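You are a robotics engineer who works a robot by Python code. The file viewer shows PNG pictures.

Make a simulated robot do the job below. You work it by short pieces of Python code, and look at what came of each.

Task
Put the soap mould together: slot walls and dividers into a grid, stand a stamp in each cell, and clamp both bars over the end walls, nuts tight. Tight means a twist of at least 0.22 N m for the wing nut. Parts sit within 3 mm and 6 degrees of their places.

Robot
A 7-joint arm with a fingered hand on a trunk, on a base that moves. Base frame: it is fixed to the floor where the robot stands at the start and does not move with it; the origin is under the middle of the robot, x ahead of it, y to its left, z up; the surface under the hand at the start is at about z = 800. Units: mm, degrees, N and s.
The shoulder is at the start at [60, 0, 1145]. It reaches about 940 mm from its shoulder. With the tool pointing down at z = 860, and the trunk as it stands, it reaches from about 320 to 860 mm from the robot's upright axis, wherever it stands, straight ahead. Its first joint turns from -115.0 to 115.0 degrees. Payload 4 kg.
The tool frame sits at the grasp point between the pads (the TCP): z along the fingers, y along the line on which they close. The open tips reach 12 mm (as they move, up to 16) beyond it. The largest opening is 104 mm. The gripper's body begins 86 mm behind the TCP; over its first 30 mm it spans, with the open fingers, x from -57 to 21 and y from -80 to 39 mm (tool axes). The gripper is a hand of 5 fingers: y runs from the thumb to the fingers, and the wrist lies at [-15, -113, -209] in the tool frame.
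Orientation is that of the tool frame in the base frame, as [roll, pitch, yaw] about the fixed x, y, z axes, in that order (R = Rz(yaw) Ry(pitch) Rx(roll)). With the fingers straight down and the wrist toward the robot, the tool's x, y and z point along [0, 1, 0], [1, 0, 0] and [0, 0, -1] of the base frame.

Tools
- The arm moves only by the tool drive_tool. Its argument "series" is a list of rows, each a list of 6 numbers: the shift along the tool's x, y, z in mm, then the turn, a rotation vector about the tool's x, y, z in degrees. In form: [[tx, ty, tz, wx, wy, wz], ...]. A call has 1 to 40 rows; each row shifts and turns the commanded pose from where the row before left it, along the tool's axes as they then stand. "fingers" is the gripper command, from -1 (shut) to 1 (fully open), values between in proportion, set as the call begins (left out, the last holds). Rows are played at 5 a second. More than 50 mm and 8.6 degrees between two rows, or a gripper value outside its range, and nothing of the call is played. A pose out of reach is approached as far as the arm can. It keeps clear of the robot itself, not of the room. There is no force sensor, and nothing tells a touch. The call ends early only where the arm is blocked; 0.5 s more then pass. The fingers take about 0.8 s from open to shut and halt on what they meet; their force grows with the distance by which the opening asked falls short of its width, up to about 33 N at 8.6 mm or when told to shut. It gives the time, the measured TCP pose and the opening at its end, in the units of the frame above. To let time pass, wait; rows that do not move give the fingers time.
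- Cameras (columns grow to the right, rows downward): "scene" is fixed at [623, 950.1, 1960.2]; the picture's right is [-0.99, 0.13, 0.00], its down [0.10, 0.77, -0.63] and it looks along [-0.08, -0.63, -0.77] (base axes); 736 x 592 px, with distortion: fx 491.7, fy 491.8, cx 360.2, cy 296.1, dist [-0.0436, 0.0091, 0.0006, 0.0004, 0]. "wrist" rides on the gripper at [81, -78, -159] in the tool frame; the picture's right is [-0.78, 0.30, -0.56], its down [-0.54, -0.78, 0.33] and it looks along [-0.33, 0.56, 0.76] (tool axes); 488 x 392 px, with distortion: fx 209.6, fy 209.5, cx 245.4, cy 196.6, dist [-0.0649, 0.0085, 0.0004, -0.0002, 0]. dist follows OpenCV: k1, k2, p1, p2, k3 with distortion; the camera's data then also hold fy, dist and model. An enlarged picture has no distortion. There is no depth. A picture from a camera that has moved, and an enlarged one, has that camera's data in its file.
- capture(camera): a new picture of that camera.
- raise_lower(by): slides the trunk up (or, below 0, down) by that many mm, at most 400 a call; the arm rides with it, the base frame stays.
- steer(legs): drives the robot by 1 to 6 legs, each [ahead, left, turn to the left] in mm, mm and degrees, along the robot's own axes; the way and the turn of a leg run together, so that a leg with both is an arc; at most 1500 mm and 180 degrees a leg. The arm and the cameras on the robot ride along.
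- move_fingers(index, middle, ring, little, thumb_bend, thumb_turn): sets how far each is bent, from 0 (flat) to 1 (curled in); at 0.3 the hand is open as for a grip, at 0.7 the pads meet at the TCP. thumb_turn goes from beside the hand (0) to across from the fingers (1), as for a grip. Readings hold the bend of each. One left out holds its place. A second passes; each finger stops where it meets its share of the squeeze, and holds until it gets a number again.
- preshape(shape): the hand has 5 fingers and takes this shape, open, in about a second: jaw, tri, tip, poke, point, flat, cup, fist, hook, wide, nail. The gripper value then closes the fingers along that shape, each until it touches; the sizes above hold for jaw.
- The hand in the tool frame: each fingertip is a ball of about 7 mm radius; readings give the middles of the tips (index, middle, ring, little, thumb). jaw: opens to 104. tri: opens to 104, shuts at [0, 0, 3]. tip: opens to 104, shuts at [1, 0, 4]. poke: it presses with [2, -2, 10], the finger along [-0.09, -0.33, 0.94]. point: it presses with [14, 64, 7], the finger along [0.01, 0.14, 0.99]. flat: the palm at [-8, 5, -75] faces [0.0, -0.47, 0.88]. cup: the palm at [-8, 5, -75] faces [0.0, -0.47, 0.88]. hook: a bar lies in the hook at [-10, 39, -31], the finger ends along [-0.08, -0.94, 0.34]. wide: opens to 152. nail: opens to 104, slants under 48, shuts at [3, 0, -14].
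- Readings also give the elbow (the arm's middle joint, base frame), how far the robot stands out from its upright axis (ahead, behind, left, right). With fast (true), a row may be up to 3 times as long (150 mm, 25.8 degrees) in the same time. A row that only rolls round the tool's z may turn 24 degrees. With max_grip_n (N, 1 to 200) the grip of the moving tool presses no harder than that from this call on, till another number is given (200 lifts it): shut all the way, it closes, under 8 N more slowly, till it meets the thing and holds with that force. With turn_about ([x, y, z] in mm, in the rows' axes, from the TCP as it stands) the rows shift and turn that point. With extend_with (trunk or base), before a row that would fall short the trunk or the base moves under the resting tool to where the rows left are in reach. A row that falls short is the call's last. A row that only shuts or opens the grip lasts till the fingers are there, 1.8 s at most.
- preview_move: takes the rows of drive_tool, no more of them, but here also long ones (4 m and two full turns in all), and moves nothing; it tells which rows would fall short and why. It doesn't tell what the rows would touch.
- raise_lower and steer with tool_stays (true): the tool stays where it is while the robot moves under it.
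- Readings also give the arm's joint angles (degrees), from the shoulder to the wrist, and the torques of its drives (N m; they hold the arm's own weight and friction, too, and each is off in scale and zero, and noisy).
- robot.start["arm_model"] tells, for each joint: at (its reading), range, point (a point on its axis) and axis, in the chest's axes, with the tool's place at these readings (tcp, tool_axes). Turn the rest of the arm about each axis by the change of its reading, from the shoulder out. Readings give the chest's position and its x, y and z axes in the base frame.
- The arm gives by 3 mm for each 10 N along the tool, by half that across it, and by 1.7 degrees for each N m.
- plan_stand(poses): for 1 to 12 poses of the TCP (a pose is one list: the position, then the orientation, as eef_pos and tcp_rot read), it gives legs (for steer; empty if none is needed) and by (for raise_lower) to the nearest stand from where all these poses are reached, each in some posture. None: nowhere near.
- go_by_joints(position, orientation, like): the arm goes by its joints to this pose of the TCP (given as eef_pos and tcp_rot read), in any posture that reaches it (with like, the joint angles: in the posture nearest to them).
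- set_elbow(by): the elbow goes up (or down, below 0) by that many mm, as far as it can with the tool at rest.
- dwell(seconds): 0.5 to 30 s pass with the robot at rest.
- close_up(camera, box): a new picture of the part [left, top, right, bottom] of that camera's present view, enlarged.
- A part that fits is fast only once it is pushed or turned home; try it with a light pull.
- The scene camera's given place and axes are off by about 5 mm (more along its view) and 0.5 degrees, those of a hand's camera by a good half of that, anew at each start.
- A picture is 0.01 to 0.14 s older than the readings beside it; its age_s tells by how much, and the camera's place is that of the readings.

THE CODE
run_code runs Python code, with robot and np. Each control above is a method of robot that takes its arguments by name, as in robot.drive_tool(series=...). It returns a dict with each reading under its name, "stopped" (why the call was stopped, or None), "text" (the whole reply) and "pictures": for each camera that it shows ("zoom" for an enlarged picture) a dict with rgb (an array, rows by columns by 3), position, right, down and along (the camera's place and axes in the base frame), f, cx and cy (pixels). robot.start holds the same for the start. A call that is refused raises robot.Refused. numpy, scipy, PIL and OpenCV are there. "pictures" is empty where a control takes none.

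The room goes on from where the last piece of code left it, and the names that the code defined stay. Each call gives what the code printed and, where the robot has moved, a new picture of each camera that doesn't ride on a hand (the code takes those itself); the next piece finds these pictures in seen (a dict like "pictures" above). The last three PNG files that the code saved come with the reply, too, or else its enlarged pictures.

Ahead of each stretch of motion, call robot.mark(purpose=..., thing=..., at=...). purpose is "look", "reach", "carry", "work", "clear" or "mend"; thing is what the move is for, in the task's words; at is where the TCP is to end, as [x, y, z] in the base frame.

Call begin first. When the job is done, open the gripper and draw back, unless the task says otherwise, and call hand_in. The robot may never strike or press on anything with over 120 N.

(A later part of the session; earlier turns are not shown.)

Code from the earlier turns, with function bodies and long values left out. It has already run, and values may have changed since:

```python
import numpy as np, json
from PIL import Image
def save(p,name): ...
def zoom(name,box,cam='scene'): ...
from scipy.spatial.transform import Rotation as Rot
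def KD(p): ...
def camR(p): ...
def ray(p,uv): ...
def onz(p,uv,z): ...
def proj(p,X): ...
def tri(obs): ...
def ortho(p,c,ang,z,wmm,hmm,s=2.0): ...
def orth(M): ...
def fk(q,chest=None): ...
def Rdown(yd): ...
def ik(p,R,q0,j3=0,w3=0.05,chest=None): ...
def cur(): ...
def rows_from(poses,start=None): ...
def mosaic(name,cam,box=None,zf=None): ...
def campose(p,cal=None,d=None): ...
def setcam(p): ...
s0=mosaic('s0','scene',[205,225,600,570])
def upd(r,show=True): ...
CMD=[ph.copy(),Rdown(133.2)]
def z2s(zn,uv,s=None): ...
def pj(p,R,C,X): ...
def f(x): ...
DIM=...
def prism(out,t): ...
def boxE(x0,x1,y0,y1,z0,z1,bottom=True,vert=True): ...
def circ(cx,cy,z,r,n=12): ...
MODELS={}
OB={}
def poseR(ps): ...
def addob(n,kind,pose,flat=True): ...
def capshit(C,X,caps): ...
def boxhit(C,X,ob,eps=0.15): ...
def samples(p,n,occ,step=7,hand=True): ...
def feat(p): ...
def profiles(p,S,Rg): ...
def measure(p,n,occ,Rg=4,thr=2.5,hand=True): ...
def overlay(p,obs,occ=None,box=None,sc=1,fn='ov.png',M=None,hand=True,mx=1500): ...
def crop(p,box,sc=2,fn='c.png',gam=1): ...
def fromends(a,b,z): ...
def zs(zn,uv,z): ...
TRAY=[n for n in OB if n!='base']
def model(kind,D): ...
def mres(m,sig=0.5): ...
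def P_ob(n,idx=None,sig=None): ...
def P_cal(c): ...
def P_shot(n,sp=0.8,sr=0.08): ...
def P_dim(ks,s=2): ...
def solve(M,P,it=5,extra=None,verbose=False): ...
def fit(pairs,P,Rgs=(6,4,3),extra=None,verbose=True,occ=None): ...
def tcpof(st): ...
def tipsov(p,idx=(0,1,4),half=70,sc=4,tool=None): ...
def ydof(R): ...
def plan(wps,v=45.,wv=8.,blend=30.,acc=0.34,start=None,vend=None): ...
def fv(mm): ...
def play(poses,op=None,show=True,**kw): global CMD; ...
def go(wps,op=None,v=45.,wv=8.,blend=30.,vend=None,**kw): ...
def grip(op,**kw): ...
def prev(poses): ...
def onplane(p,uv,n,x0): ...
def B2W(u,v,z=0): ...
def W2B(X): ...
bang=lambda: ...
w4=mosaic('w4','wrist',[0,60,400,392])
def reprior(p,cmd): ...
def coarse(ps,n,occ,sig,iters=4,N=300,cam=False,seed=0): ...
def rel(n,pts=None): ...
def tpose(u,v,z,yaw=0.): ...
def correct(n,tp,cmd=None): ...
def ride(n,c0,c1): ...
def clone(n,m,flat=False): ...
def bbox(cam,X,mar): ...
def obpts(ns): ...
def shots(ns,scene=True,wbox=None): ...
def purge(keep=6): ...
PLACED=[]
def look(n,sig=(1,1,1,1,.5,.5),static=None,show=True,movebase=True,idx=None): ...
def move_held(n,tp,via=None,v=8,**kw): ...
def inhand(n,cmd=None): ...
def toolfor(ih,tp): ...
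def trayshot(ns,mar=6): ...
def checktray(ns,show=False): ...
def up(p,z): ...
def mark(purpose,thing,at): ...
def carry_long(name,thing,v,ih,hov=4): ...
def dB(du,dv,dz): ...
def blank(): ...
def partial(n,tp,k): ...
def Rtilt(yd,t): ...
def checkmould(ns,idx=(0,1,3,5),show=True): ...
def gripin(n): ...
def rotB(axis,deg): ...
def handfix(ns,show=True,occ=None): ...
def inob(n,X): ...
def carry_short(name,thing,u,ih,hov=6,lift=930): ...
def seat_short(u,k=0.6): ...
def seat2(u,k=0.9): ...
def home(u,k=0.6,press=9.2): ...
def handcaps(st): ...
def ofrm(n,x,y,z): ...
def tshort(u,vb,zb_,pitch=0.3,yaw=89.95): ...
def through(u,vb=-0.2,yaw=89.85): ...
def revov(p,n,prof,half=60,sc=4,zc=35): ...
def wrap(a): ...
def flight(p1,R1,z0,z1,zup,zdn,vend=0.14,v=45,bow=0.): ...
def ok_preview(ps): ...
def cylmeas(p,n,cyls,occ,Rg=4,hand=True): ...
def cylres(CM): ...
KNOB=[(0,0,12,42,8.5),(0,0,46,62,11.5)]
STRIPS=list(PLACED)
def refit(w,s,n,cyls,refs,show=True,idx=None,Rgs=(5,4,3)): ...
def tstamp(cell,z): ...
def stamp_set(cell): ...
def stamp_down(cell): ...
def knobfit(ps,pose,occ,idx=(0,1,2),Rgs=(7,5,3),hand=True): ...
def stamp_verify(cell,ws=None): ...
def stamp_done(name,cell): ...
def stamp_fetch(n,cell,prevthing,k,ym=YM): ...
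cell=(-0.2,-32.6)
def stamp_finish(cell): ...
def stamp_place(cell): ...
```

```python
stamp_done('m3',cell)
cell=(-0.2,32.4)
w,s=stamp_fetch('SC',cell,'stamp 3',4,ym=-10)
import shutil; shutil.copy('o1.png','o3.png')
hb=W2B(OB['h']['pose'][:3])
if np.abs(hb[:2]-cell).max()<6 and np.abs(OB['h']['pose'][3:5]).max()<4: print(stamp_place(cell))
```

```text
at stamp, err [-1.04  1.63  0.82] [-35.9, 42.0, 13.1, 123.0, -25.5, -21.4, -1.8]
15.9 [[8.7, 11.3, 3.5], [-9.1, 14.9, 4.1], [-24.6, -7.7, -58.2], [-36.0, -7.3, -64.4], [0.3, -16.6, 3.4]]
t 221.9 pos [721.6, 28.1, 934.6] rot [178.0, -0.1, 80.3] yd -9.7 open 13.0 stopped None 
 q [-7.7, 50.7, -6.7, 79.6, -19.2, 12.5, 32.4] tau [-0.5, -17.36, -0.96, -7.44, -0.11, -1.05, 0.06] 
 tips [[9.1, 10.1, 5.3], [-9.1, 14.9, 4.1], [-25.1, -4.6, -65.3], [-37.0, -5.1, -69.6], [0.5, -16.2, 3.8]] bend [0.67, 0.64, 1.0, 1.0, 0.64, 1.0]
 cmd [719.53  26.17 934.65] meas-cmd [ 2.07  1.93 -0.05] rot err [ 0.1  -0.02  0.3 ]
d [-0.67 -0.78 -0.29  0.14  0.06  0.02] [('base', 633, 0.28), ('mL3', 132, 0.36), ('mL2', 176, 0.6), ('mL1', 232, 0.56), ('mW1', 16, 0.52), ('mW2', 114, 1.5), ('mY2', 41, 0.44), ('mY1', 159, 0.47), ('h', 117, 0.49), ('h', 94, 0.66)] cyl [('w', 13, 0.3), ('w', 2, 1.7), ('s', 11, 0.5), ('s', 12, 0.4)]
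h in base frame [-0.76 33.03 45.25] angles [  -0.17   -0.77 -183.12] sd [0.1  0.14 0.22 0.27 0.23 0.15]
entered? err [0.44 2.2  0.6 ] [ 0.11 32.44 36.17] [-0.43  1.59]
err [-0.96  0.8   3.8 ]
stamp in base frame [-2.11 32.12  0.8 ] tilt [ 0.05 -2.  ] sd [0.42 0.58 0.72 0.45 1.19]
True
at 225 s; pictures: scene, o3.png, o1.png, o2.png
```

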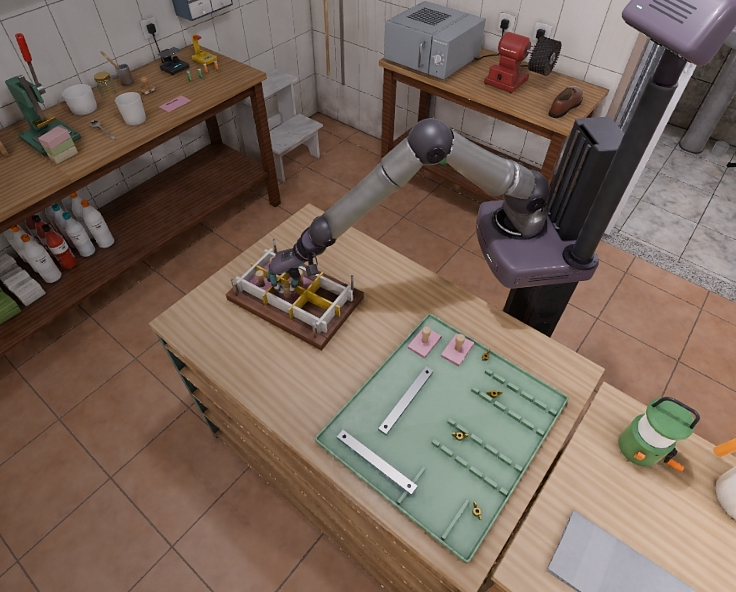

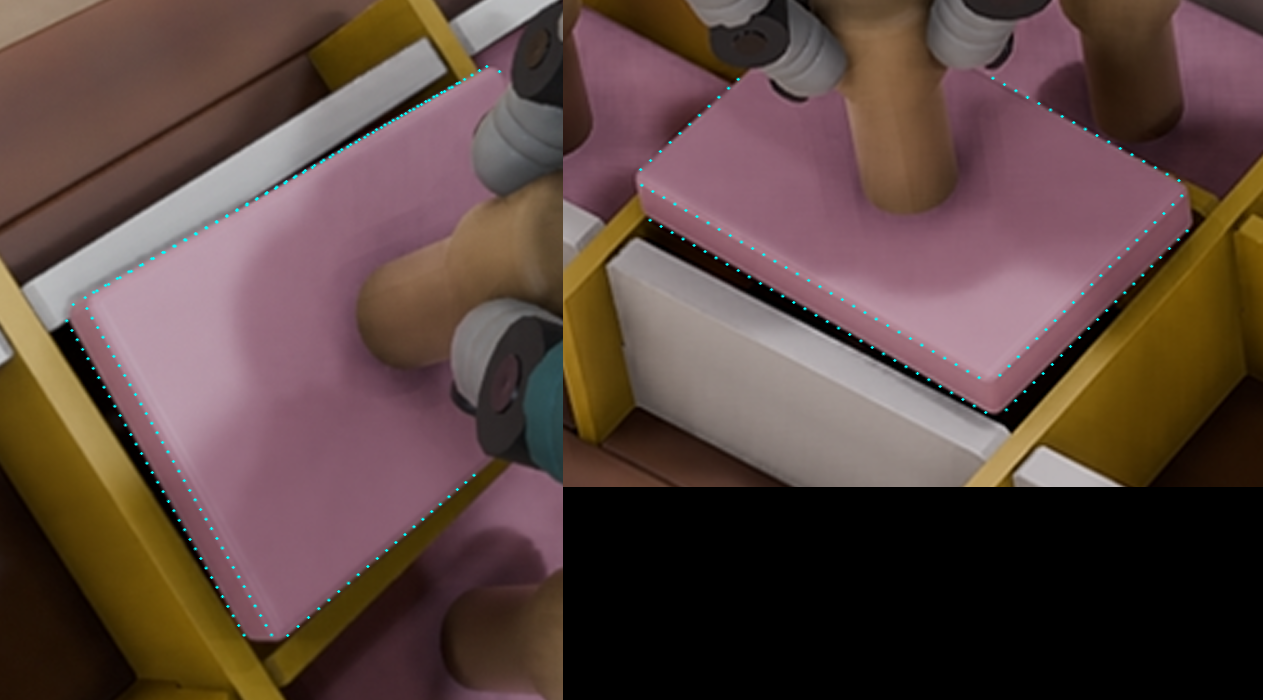

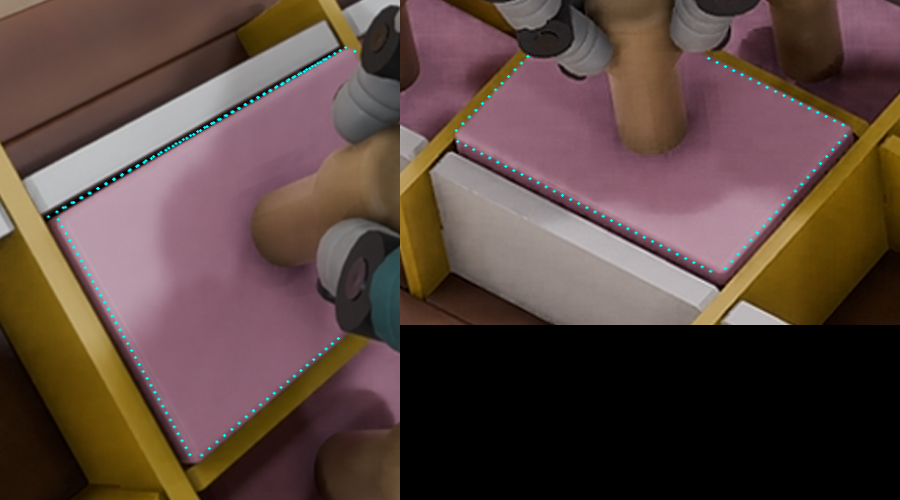

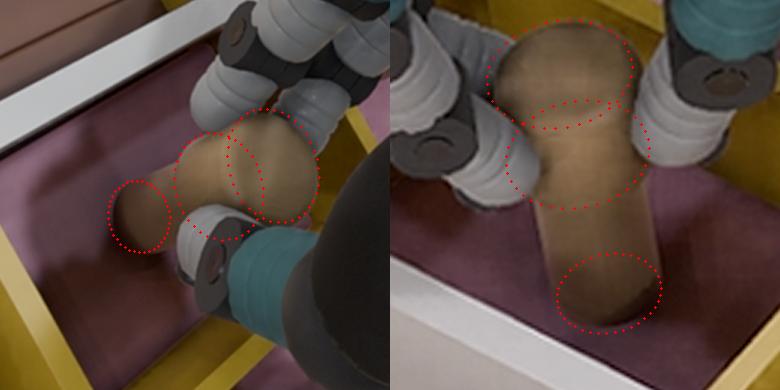

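```python
stamp_done('m4',cell)
cell=(-95.2,-32.6)
w,s=stamp_fetch('SB',cell,'stamp 4',5,ym=25)
shutil.copy('o1.png','o3.png')
hb=W2B(OB['h']['pose'][:3])
if np.abs(hb[:2]-cell).max()<6 and np.abs(OB['h']['pose'][3:5]).max()<4: print(stamp_place(cell))
```

```text
at stamp, err [-0.24  1.42  2.9 ] [25.0, 66.9, 60.5, 128.8, -57.8, 17.5, -40.6]
15.1 [[8.6, 12.3, 4.3], [-8.4, 12.5, 3.7], [-25.4, -6.7, -59.7], [-35.3, -7.7, -65.3], [-0.4, -18.8, 3.0]]
t 238.1 pos [606.1, 36.5, 935.4] rot [178.0, -0.3, 115.3] yd 25.3 open 13.1 stopped None 
 q [32.3, 46.6, 38.2, 101.5, -38.7, 6.7, 0.0] tau [-0.6, -14.58, 2.47, -5.46, -0.03, -1.21, 0.05] 
 tips [[8.6, 12.3, 4.3], [-8.8, 11.6, 4.6], [-25.0, -3.1, -65.6], [-37.0, -6.0, -70.0], [-0.4, -18.8, 3.0]] bend [0.66, 0.66, 1.0, 1.0, 0.62, 1.0]
 cmd [604.87  35.46 934.65] meas-cmd [1.23 1.04 0.75] rot err [0.27 0.13 0.3 ]
d [-0.57 -0.89  0.27 -0.06  0.05 -0.07] [('base', 542, 0.62), ('mL3', 82, 0.46), ('mL2', 52, 0.28), ('mL1', 102, 0.37), ('mW2', 143, 0.26), ('mY1', 50, 0.33), ('h', 70, 0.59), ('h', 96, 1.06)] cyl [('w', 14, 0.5), ('w', 6, 1.3), ('w', 3, -0.7), ('s', 11, 0.9), ('s', 16, 0.3), ('s', 10, 0.3)]
h in base frame [-96.68 -32.56  44.9 ] angles [   0.69   -0.04 -180.02] sd [0.11 0.11 0.17 0.24 0.21 0.19]
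entered? err [0.53 0.86 1.06] [-95.18 -32.6   35.99] [-0.74 -0.08]
err [1.93 1.46 2.66]
stamp in base frame [-95.8  -32.25   1.05] tilt [-0.53 -0.6 ] sd [0.3  0.22 0.23 0.26 0.44]
True
at 241 s; pictures: scene, o3.png, o1.png, o2.png
```

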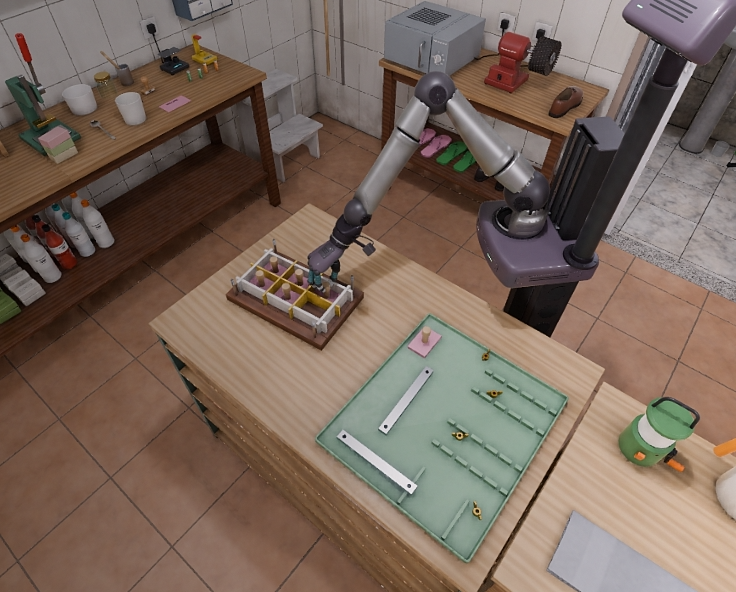

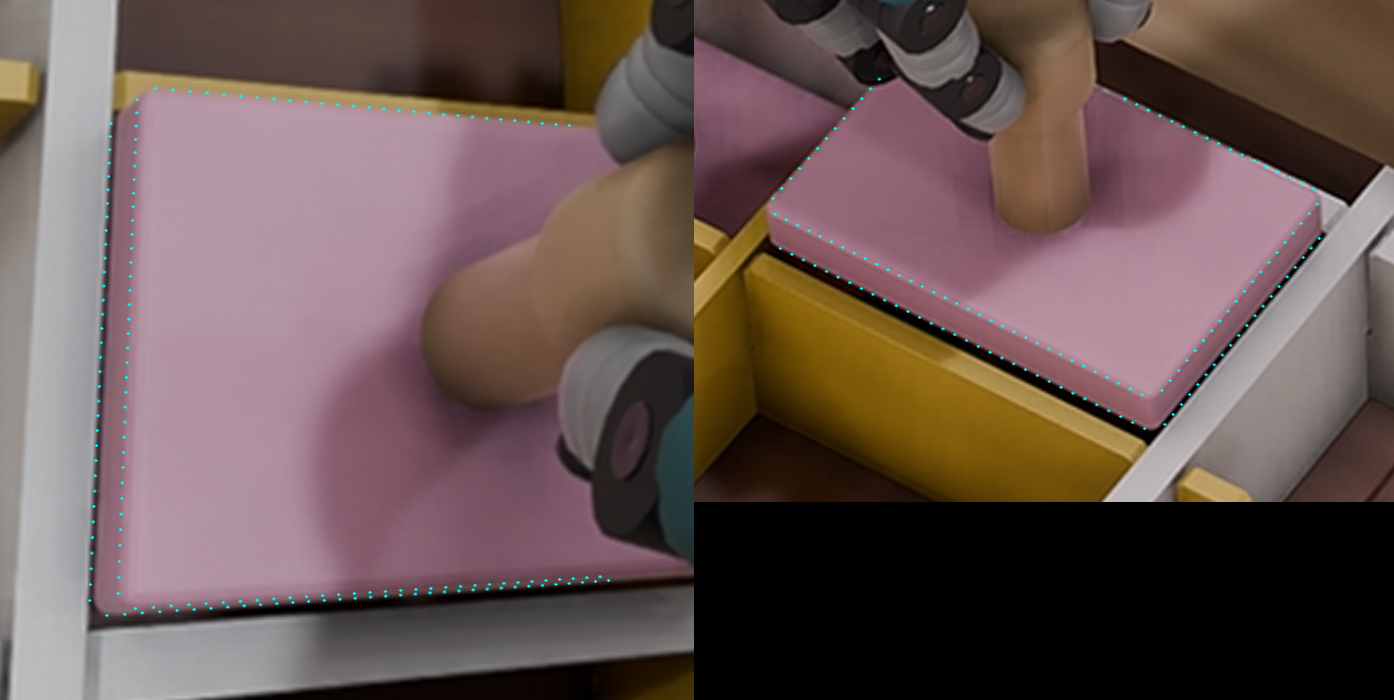

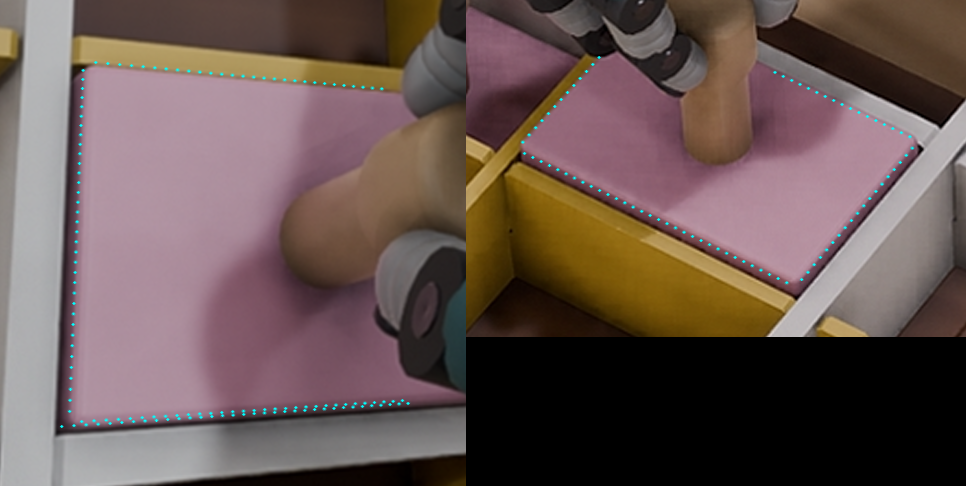

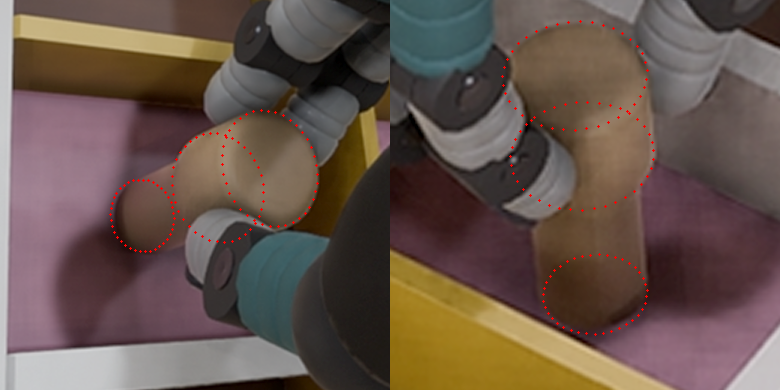

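```python
stamp_done('m5',cell)
cell=(-95.2,32.4)
w,s=stamp_fetch('SA',cell,'stamp 5',6,ym=10)
shutil.copy('o1.png','o3.png')
hb=W2B(OB['h']['pose'][:3])
if np.abs(hb[:2]-cell).max()<6 and np.abs(OB['h']['pose'][3:5]).max()<4: print(stamp_place(cell))
```

```text
at stamp, err [ 0.15 -0.36  2.37] [35.9, 68.6, 61.2, 123.7, -59.5, 18.4, -35.7]
13.7 [[8.9, 12.6, 5.4], [-10.1, 14.3, 3.9], [-25.1, -7.4, -57.9], [-36.2, -7.4, -63.9], [-0.3, -17.7, 3.5]]
t 252.5 pos [647.0, 88.8, 936.1] rot [178.0, -0.3, 100.5] yd 10.5 open 11.8 stopped None 
 q [0.8, 43.3, 9.4, 95.4, -37.2, 3.4, 29.9] tau [-0.52, -16.14, 0.37, -6.48, 0.03, -1.09, 0.05] 
 tips [[10.0, 11.5, 4.9], [-9.3, 13.4, 4.2], [-25.4, -3.7, -65.1], [-36.9, -5.2, -71.0], [0.7, -16.6, 3.1]] bend [0.65, 0.66, 1.0, 1.0, 0.63, 1.0]
 cmd [645.86  85.96 934.65] meas-cmd [1.14 2.84 1.45] rot err [0.3  0.05 0.5 ]
d [-1.37 -0.87  0.    0.04  0.02  0.04] [('base', 453, 0.7), ('mL3', 173, 0.18), ('mL2', 57, 0.59), ('mL1', 63, 0.44), ('mW2', 155, 0.28), ('mY2', 21, 0.47), ('mY1', 51, 0.38), ('h', 92, 0.68), ('h', 99, 0.67)] cyl [('w', 12, 0.4), ('w', 2, 1.3), ('s', 9, 0.8), ('s', 14, 0.5)]
h in base frame [-96.94  32.55  45.39] angles [   2.3     0.87 -176.79] sd [0.11 0.13 0.2  0.35 0.28 0.19]
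entered? err [0.8  2.64 2.54] [-90.66  31.93  39.02] [-0.31  5.57]
False
at 254 s; pictures: scene, o3.png, o1.png
```

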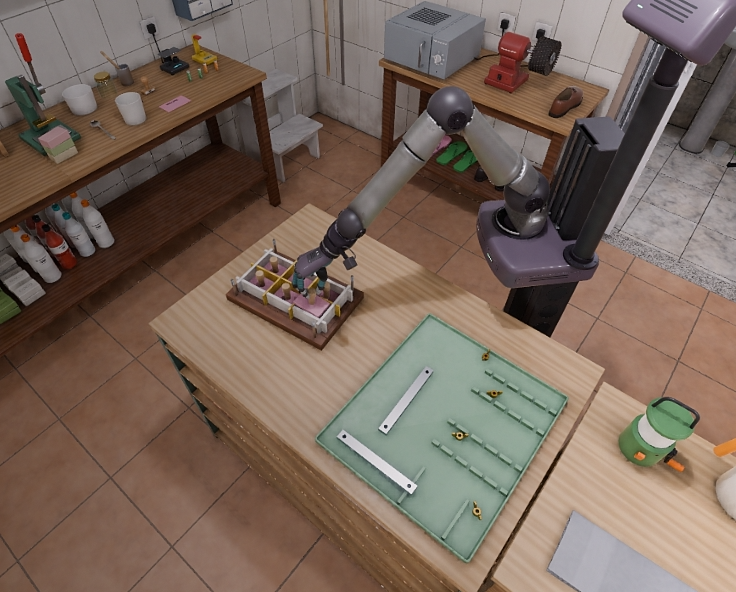

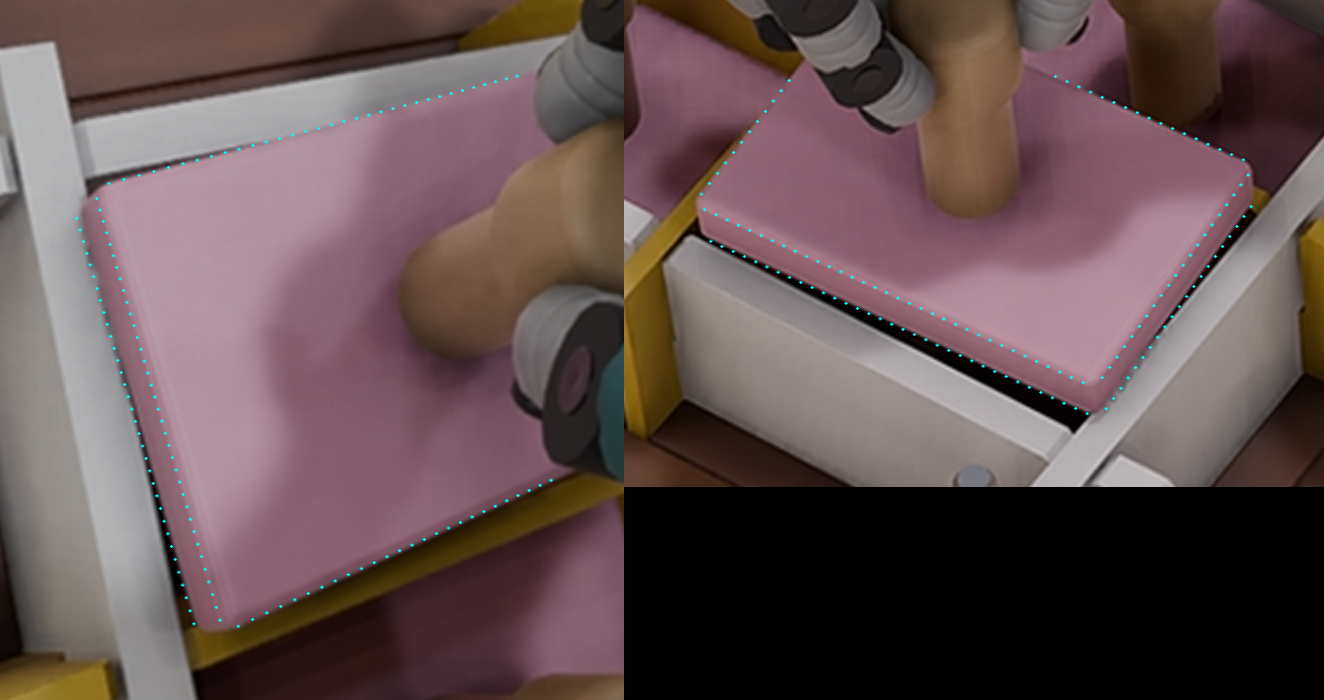

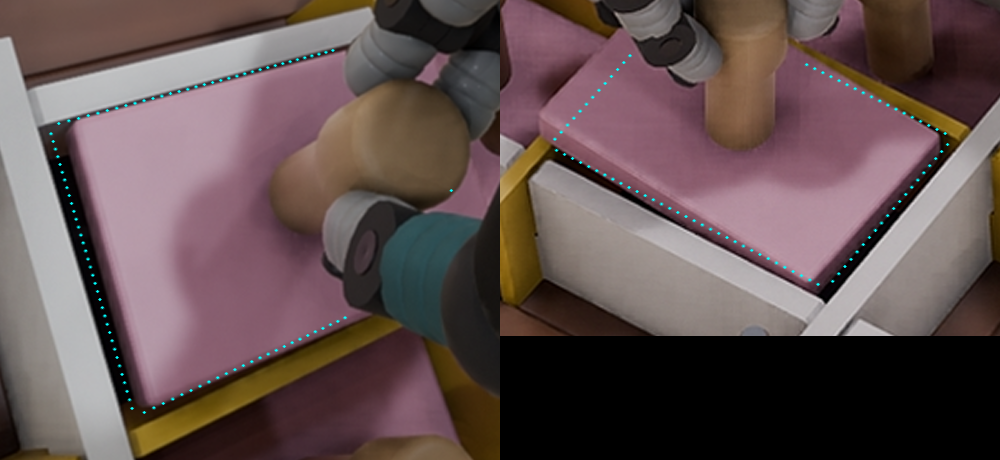

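```python
mark('mend','stamp 6',CMD[0]+[0,0,9])
c2=(cell[0]+0.3,cell[1]+0.2)
move_held('h',tstamp((c2[0]-1.2,c2[1]),45.5),v=4,show=True)
def stamp_look(sig=(2,2,1.5,2,3,1.5)):
    w,s=shots(['h'],wbox=[90,100,330,340]); occ=['base']+PLACED+['h']
    fit({w['name']:STRIPS},P_shot(w['name'],0.9,0.1),Rgs=(7,4),verbose=False,occ={w['name']:occ})
    coarse([w,s],'h',occ[:-1],sig,iters=4,N=250); refit(w,s,'h',KNOB,['base']+STRIPS); return w,s
w,s=stamp_look()
```

```text
t 255.9 pos [646.6, 83.8, 935.7] rot [177.2, -2.2, 96.9] yd 6.8 open 13.1 stopped None 
 q [-0.9, 42.8, 6.4, 96.5, -34.8, 1.3, 32.4] tau [0.22, -15.98, 0.55, -6.87, -0.01, -0.93, 0.0] 
 tips [[9.4, 12.0, 3.6], [-9.1, 12.3, 3.5], [-25.4, -3.7, -65.1], [-36.9, -5.2, -71.0], [-0.1, -17.7, 3.4]] bend [0.66, 0.66, 1.0, 1.0, 0.63, 1.0]
 cmd [645.67  83.02 934.66] meas-cmd [0.93 0.78 1.04] rot err [-0.06  0.24  0.08]
d [-1.09 -0.35 -0.33  0.05  0.03  0.08] [('base', 338, 0.41), ('mL3', 79, 0.17), ('mL2', 70, 1.25), ('mL1', 58, 0.34), ('mW2', 127, 0.22), ('mY2', 13, 0.51), ('mY1', 51, 0.38), ('h', 91, 0.42), ('h', 97, 0.53)] cyl [('w', 13, 0.5), ('w', 6, 1.1), ('w', 2, -0.1), ('s', 15, 0.5), ('s', 10, 0.8), ('s', 2, 0.5)]
h in base frame [-94.54  32.09  46.14] angles [  -0.59    1.72 -180.45] sd [0.1  0.12 0.19 0.23 0.24 0.17]
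at 256 s; pictures: scene, o1.png
```

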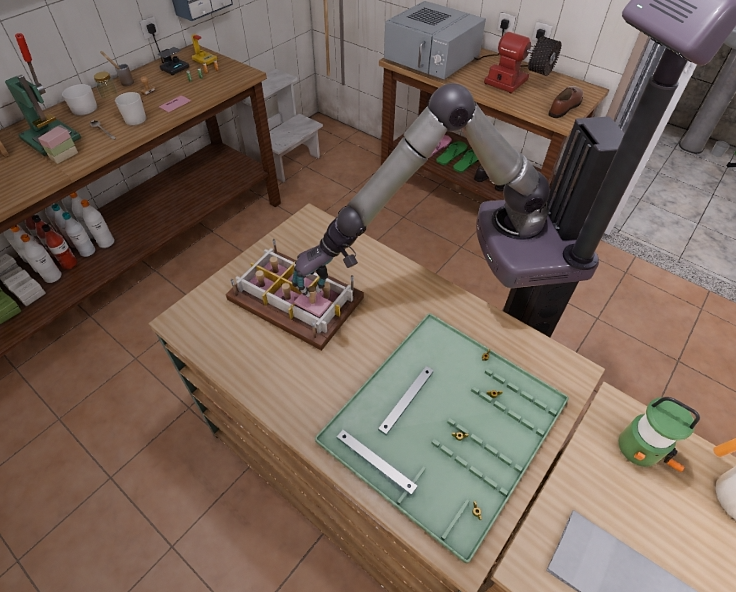

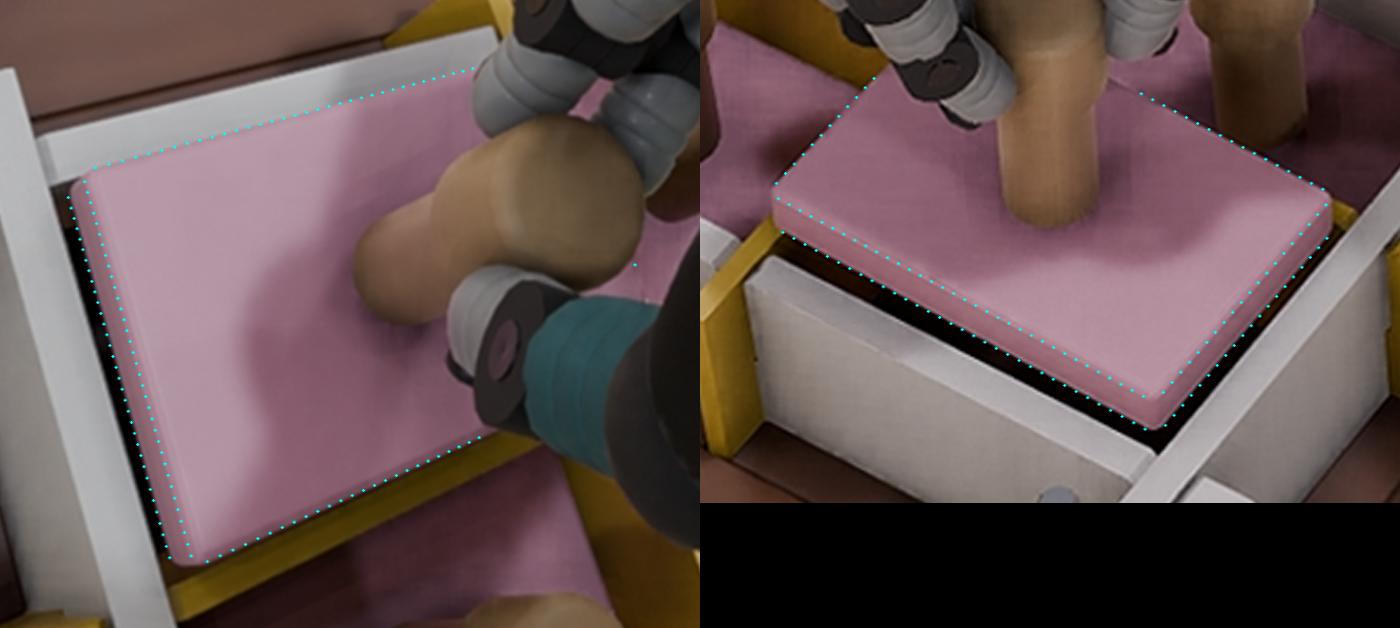

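```python
mark('carry','stamp 6',up(CMD[0],887))
cell=(-95.6,32.3)
print(stamp_place(cell))
```

```text
entered? err [2.3  1.13 1.11] [-95.13  33.48  36.17] [-1.   -0.43]
err [1.5  2.93 2.91]
stamp in base frame [-96.62  33.48   1.32] tilt [-0.61 -0.7 ] sd [0.31 0.32 0.32 0.27 0.55]
True
at 259 s; pictures: scene, o1.png, o2.png
```

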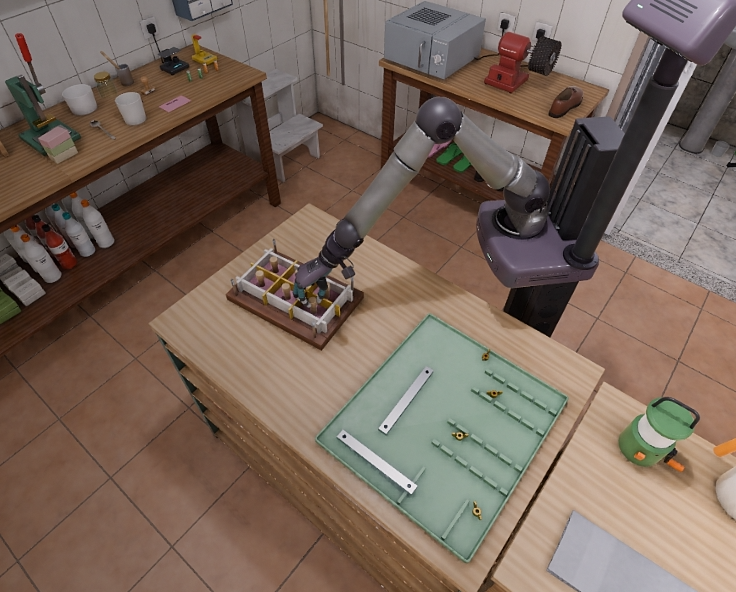

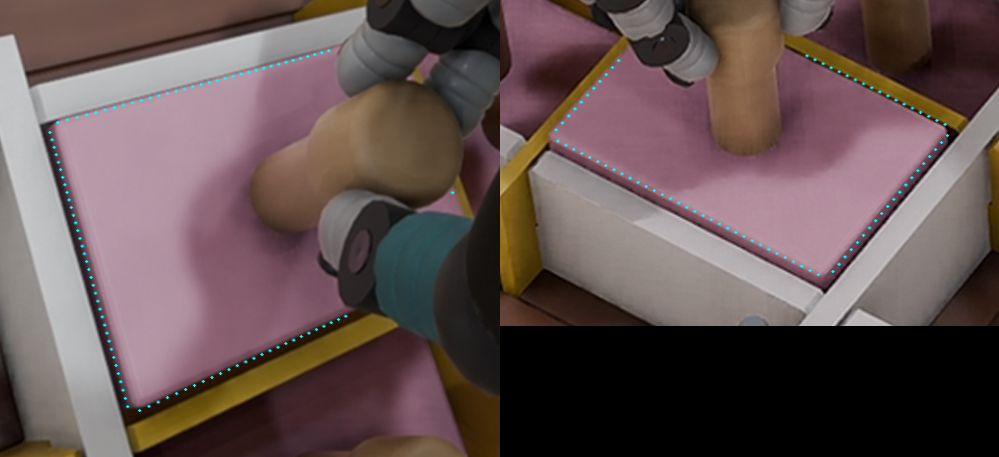

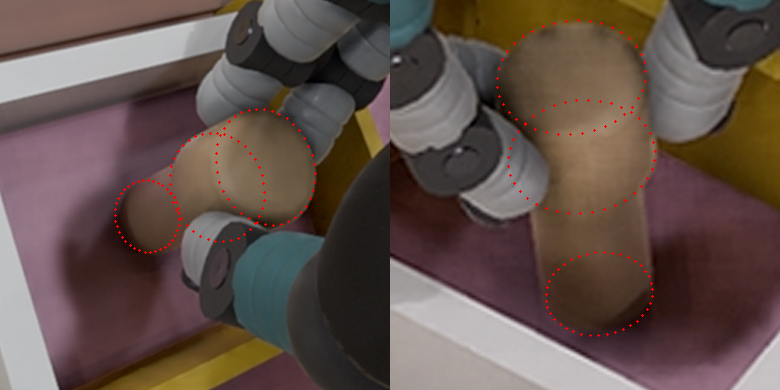

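```python
stamp_done('m6',cell)
MODELS['studtop']=lambda D:(np.array(circ(0,0,0,3.1,8),float),np.array([[-.1,.1,-.1,.1,-5,-4.]]))
STUD={}
b_now=OB['base']['pose'].copy()
for su in(-1,1):
    for sv in(-1,1):
        n='st%+d%+d'%(su,sv); addob(n,'studtop',np.r_[B2W(su*144,sv*97,69),0,0,0]); STUD[(su,sv)]=n
ims=[]
for key,p in [((-1,-1),w4),((-1,-1),s0),((1,-1),s0),((-1,1),s0),((1,1),s0)]:
    n=STUD[key]; ims.append(revov(p,n,[(0,3.1),(-1,4),(-18,4),(-69,4)],half=100 if p is w4 else 75,sc=3 if p is w4 else 4,zc=-30)[:,(100 if p is w4 else 150):(500 if p is w4 else 450)])
Image.fromarray(np.hstack(ims)).save('o1.png')
```

```text
at 259 s; pictures: o1.png
```

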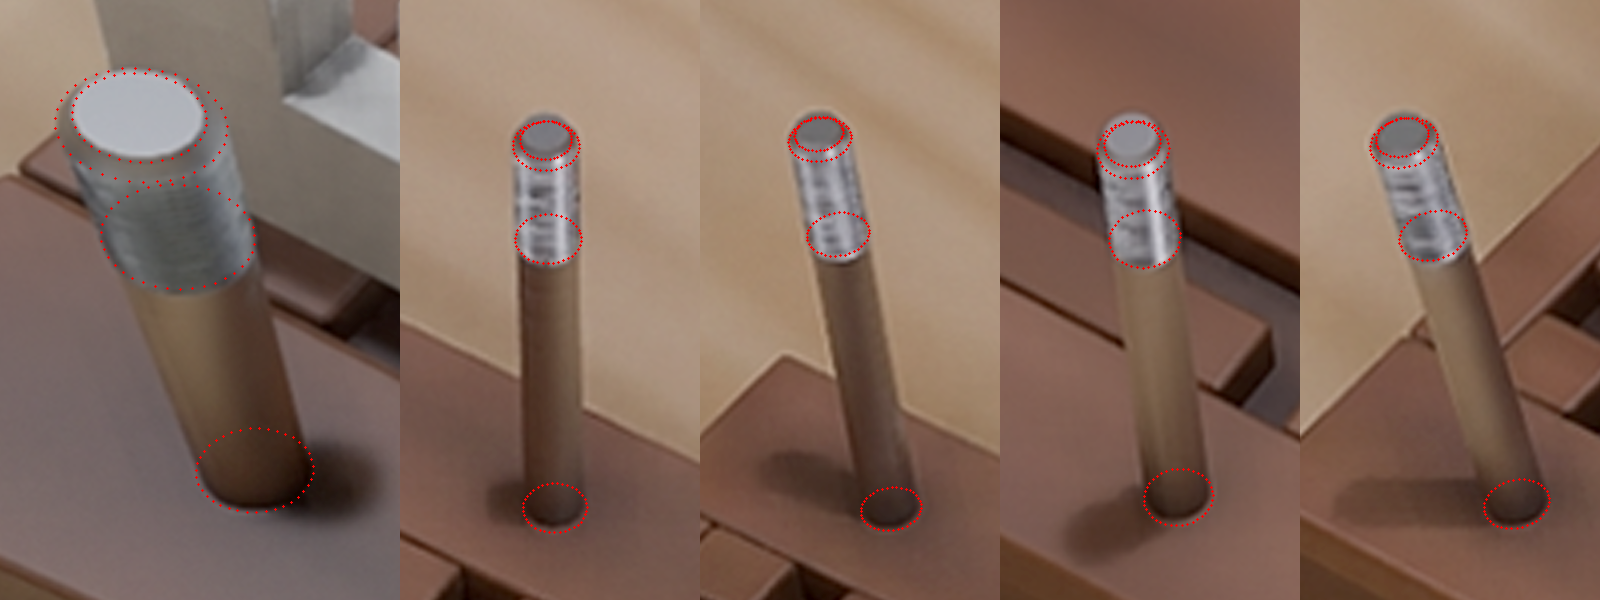

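```python
DIM['sh']=70.
checktray(['barA','barB'])
def bar_tool(n,yd,tilt=2):
    Ro=poseR(OB[n]['pose']*[1,1,1,0,1,1]); y=Ro[:,1]*np.sign(Ro[:,1]@Rdown(yd)[:,1]); z=-Ro[:,2]
    return np.c_[np.cross(y,z),y,z]@Rot.from_euler('x',-tilt,degrees=True).as_matrix()
R_=bar_tool('barB',43); g=ofrm('barB',0,0,-2.3)+R_[:,1]*0.5
mark('clear','stamp 6',up(CMD[0],935)); grip(38,show=False)
ps=flight(g,R_,945,915,CMD[0][2]+35,865,vend=0.12); ok_preview(ps); mark('reach','first bar',g); play(ps)
w,e=handfix(['barB'])
```

```text
barA 248 / 248 res 0.44 [427.87 380.4  818.5    0.     0.    46.18] moved [ 0.02 -0.06  0.02]
barB 291 / 291 res 0.11 [532.49 533.32 822.73  -0.88  -2.26 133.53] moved [-0.01  0.03 -0.  ]
t 265.9 pos [531.3, 534.2, 821.9] rot [178.0, -2.4, 133.8] yd 43.7 open 39.9 stopped None 
 q [-41.5, 70.7, 10.9, 62.2, -41.2, 10.4, 36.8] tau [-0.46, -20.12, 0.46, -6.85, -0.02, -0.99, 0.06] 
 tips [[8.5, 26.2, 4.3], [-8.8, 25.9, 3.5], [-25.3, -7.5, -55.9], [-35.7, -8.3, -61.9], [-0.3, -27.9, 2.7]] bend [0.56, 0.55, 0.95, 0.96, 0.55, 1.0]
 cmd [532.81 533.75 820.45] meas-cmd [-1.51  0.45  1.45] rot err [0.1  0.09 0.27]
   w99 barB 206 / 209 med|r| 0.28
tcp by picture - cmd [-1.41  0.47  1.06] in tool [ 1.35 -0.67 -1.03]
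at 266 s; pictures: scene, o1.png
```

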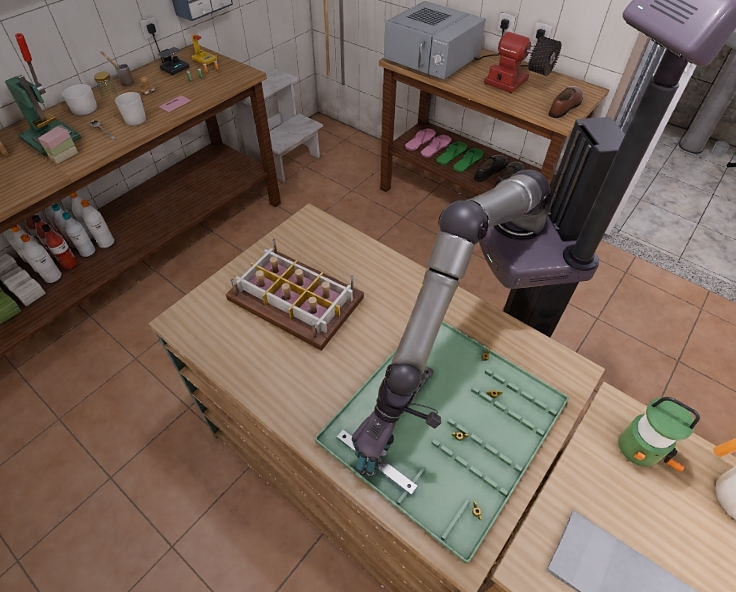

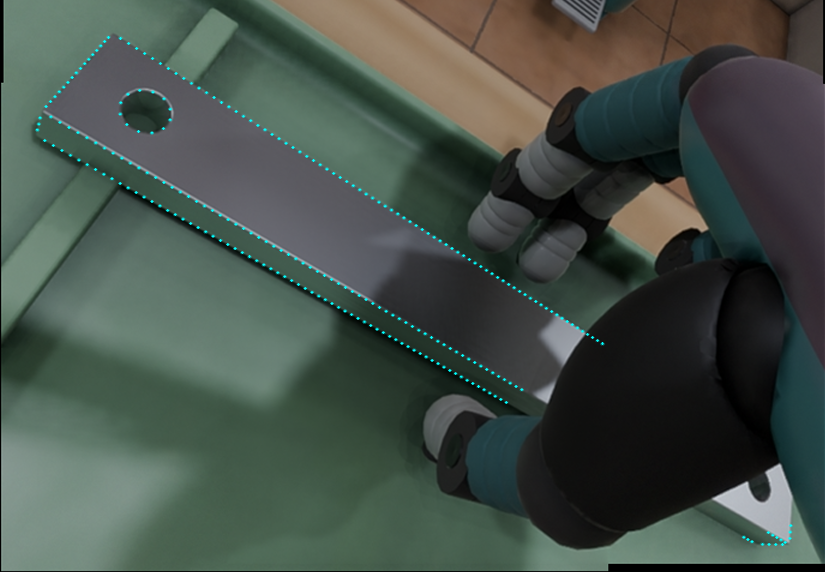

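```python
def bar_carry(n,u,thing,ih):
    tp=tpose(u,0,70+12+9,90)
    if toolfor(ih,tp)[1][:,1]@dB(1,0,0)<0: tp[5]-=180
    t,Rt=toolfor(ih,tp); mark('carry',thing,up(t,t[2]-37))
    ps=flight(t,Rt,945,962,875,945,v=40,vend=0.14); ok_preview(ps); play(ps)
    addob('h','bar',tp,flat=False); TRAY.remove(n); return bar_look((2,2,2,2,2,2))
def bar_look(sig=(1,1,1,1,.5,.5)):
    w,s=shots(['base','h']); occ=['base']+PLACED+['h']
    fit({s['name']:['base']},P_ob('base',[0,1,5]),Rgs=(4,),verbose=False,occ={s['name']:occ})
    fit({w['name']:['base']+STRIPS},P_shot(w['name'],0.9,0.1),Rgs=(7,4),verbose=False,occ={w['name']:occ})
    coarse([w,s],'h',occ[:-1],sig,iters=4,N=250); refit(w,s,'h',[],['base']+STRIPS,show=False); purge()
    hs=W2B(np.array([[-97,0,-12],[97,0,-12.]])@poseR(OB['h']['pose']).T+OB['h']['pose'][:3]); print('hole bottoms',hs.round(2).tolist(),'base',OB['base']['pose'][[0,1,5]])
    overlay(w,['h'],occ,sc=1.3,fn='o1.png',mx=1000); overlay(s,['h'],occ,sc=1.8,fn='o2.png',mx=900); return w,s,hs
ih=inhand('barB',[CMD[0]+e,CMD[1]]); grip(0,max_grip_n=20)
w,s,hs=bar_carry('barB',144,'first bar',ih)
```

```text
t 268.3 pos [531.2, 534.1, 822.1] rot [178.0, -2.4, 133.8] yd 43.7 open 19.1 stopped None 
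 q [-41.5, 70.6, 10.8, 62.3, -41.2, 10.4, 36.9] tau [-0.32, -20.68, 0.78, -7.6, -0.05, -1.14, 0.03] 
 tips [[9.0, 15.8, 3.3], [-8.1, 15.8, 4.9], [-23.9, -6.5, -65.3], [-36.7, -6.3, -70.1], [-0.1, -16.7, 2.9]] bend [0.63, 0.63, 1.0, 1.0, 0.62, 1.0]
 cmd [532.81 533.75 820.45] meas-cmd [-1.61  0.35  1.65] rot err [0.1  0.09 0.27]
t 274.3 pos [814.3, -88.8, 921.1] rot [179.1, 0.2, 50.9] yd -39.1 open 18.8 stopped None 
 q [0.0, 70.3, -6.5, 42.5, -26.3, 39.5, 54.7] tau [-0.61, -21.25, -0.97, -9.54, -0.31, -0.66, 0.05] 
 tips [[8.9, 15.6, 4.8], [-8.1, 16.9, 4.1], [-24.6, -4.3, -65.5], [-36.5, -6.2, -70.8], [-0.4, -16.6, 2.1]] bend [0.63, 0.63, 1.0, 1.0, 0.62, 1.0]
 cmd [812.1  -88.96 919.89] meas-cmd [2.2  0.16 1.21] rot err [-0.02  0.3   0.05]
d [-0.32 -0.45 -0.6   0.09 -0.02  0.04] [('base', 444, 0.49), ('mL3', 104, 0.23), ('mL2', 157, 0.38), ('mL1', 264, 0.56), ('mW1', 74, 0.25), ('mY2', 214, 0.63), ('h', 184, 0.26), ('h', 152, 0.7)] cyl []
h in base frame [144.61   0.98  91.85] angles [-0.31 -0.11 89.82] sd [0.07 0.1  0.15 0.45 0.07 0.05]
hole bottoms [[144.37, -96.0, 79.66], [144.99, 98.0, 80.04]] base [699.75   0.8  -39.15]
at 274 s; pictures: scene, o1.png, o2.png
```

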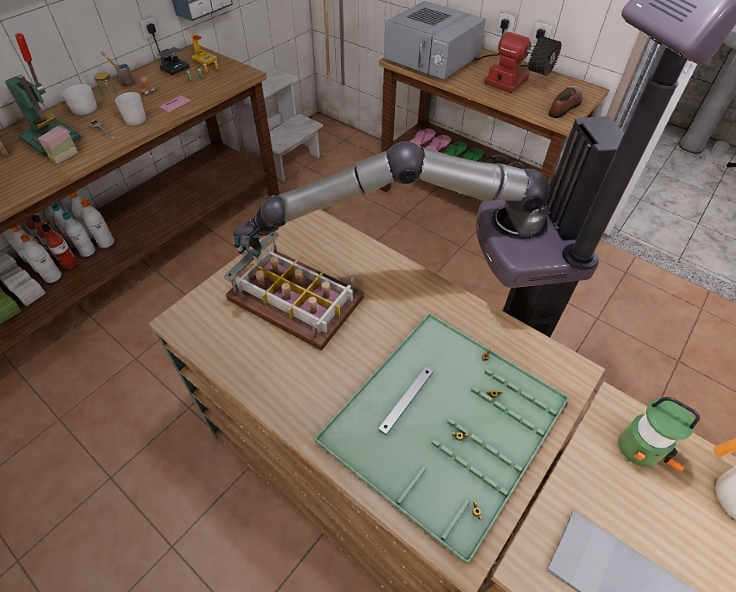

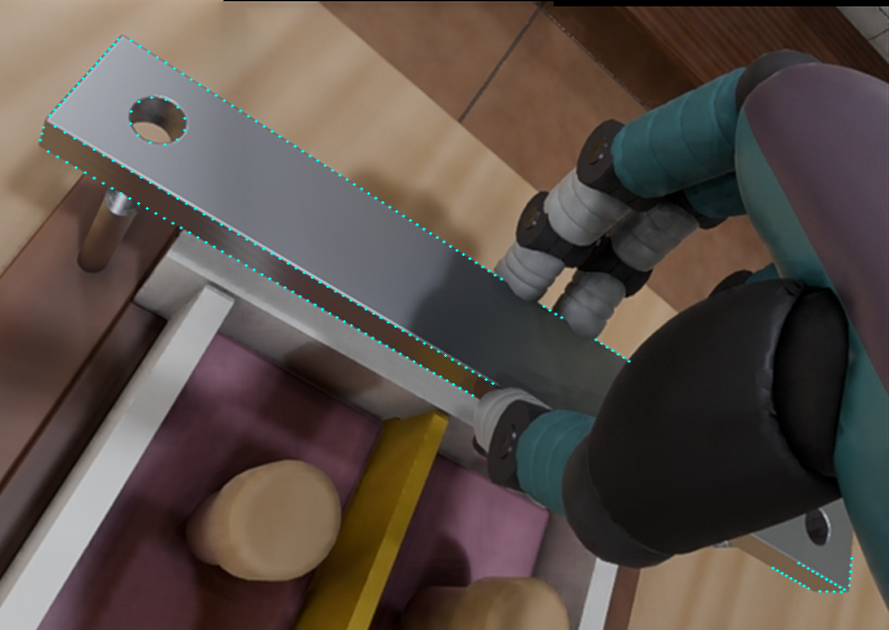

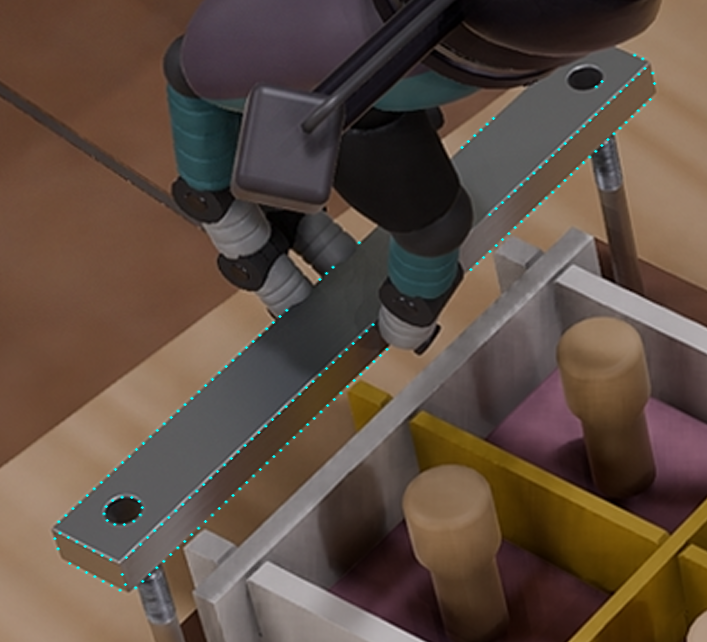

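```python
def tbar(u,zb_):
    tp=tpose(u,0,zb_+12,90); y=OB['h']['pose'][5]; tp[5]=y+((tp[5]-y+90)%180-90); return tp
def bar_on(u):
    move_held('h',tbar(u,64.5),via=[tbar(u,72.5)],v=4,wv=1.5)
    w,s,hs=bar_look((1,1,2,1,1,.5)); return hs[:,2].max()<67
ok=bar_on(144); print(ok)
if ok:
    t=partial('h',tbar(144,41.2),0.5); move_held('h',t,v=8,vend=0.25); OB['h']['pose'][2]+=0.8
    w,s,hs=bar_look((1,1,2,1,1,.5))
```

```text
t 275.9 pos [811.8, -86.3, 907.2] rot [179.0, 0.1, 50.9] yd -39.1 open 19.0 stopped None 
 q [-0.3, 71.4, -7.2, 43.2, -26.5, 37.9, 55.9] tau [-1.06, -20.53, -0.82, -8.89, -0.2, -0.79, 0.04] 
 tips [[9.9, 16.5, 3.6], [-8.1, 16.9, 4.1], [-24.6, -4.3, -65.5], [-36.5, -6.2, -70.8], [-0.4, -16.6, 2.1]] bend [0.64, 0.63, 1.0, 1.0, 0.62, 1.0]
 cmd [811.   -89.33 904.55] meas-cmd [0.8  3.03 2.65] rot err [-0.11 -0.16 -0.13]
d [-0.64 -0.18 -0.2   0.01 -0.08  0.05] [('base', 454, 0.52), ('mL3', 103, 0.25), ('mL2', 154, 0.31), ('mL1', 272, 0.47), ('mW1', 25, 0.63), ('mY2', 225, 0.37), ('h', 161, 0.33), ('h', 148, 0.65)] cyl []
h in base frame [142.15  -0.03  76.44] angles [-0.39 -3.49 90.62] sd [0.07 0.09 0.14 0.45 0.07 0.05]
hole bottoms [[143.27, -96.11, 58.55], [141.19, 97.52, 70.37]] base [699.74   0.77 -39.16]
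False
at 276 s; pictures: scene, o1.png, o2.png
```

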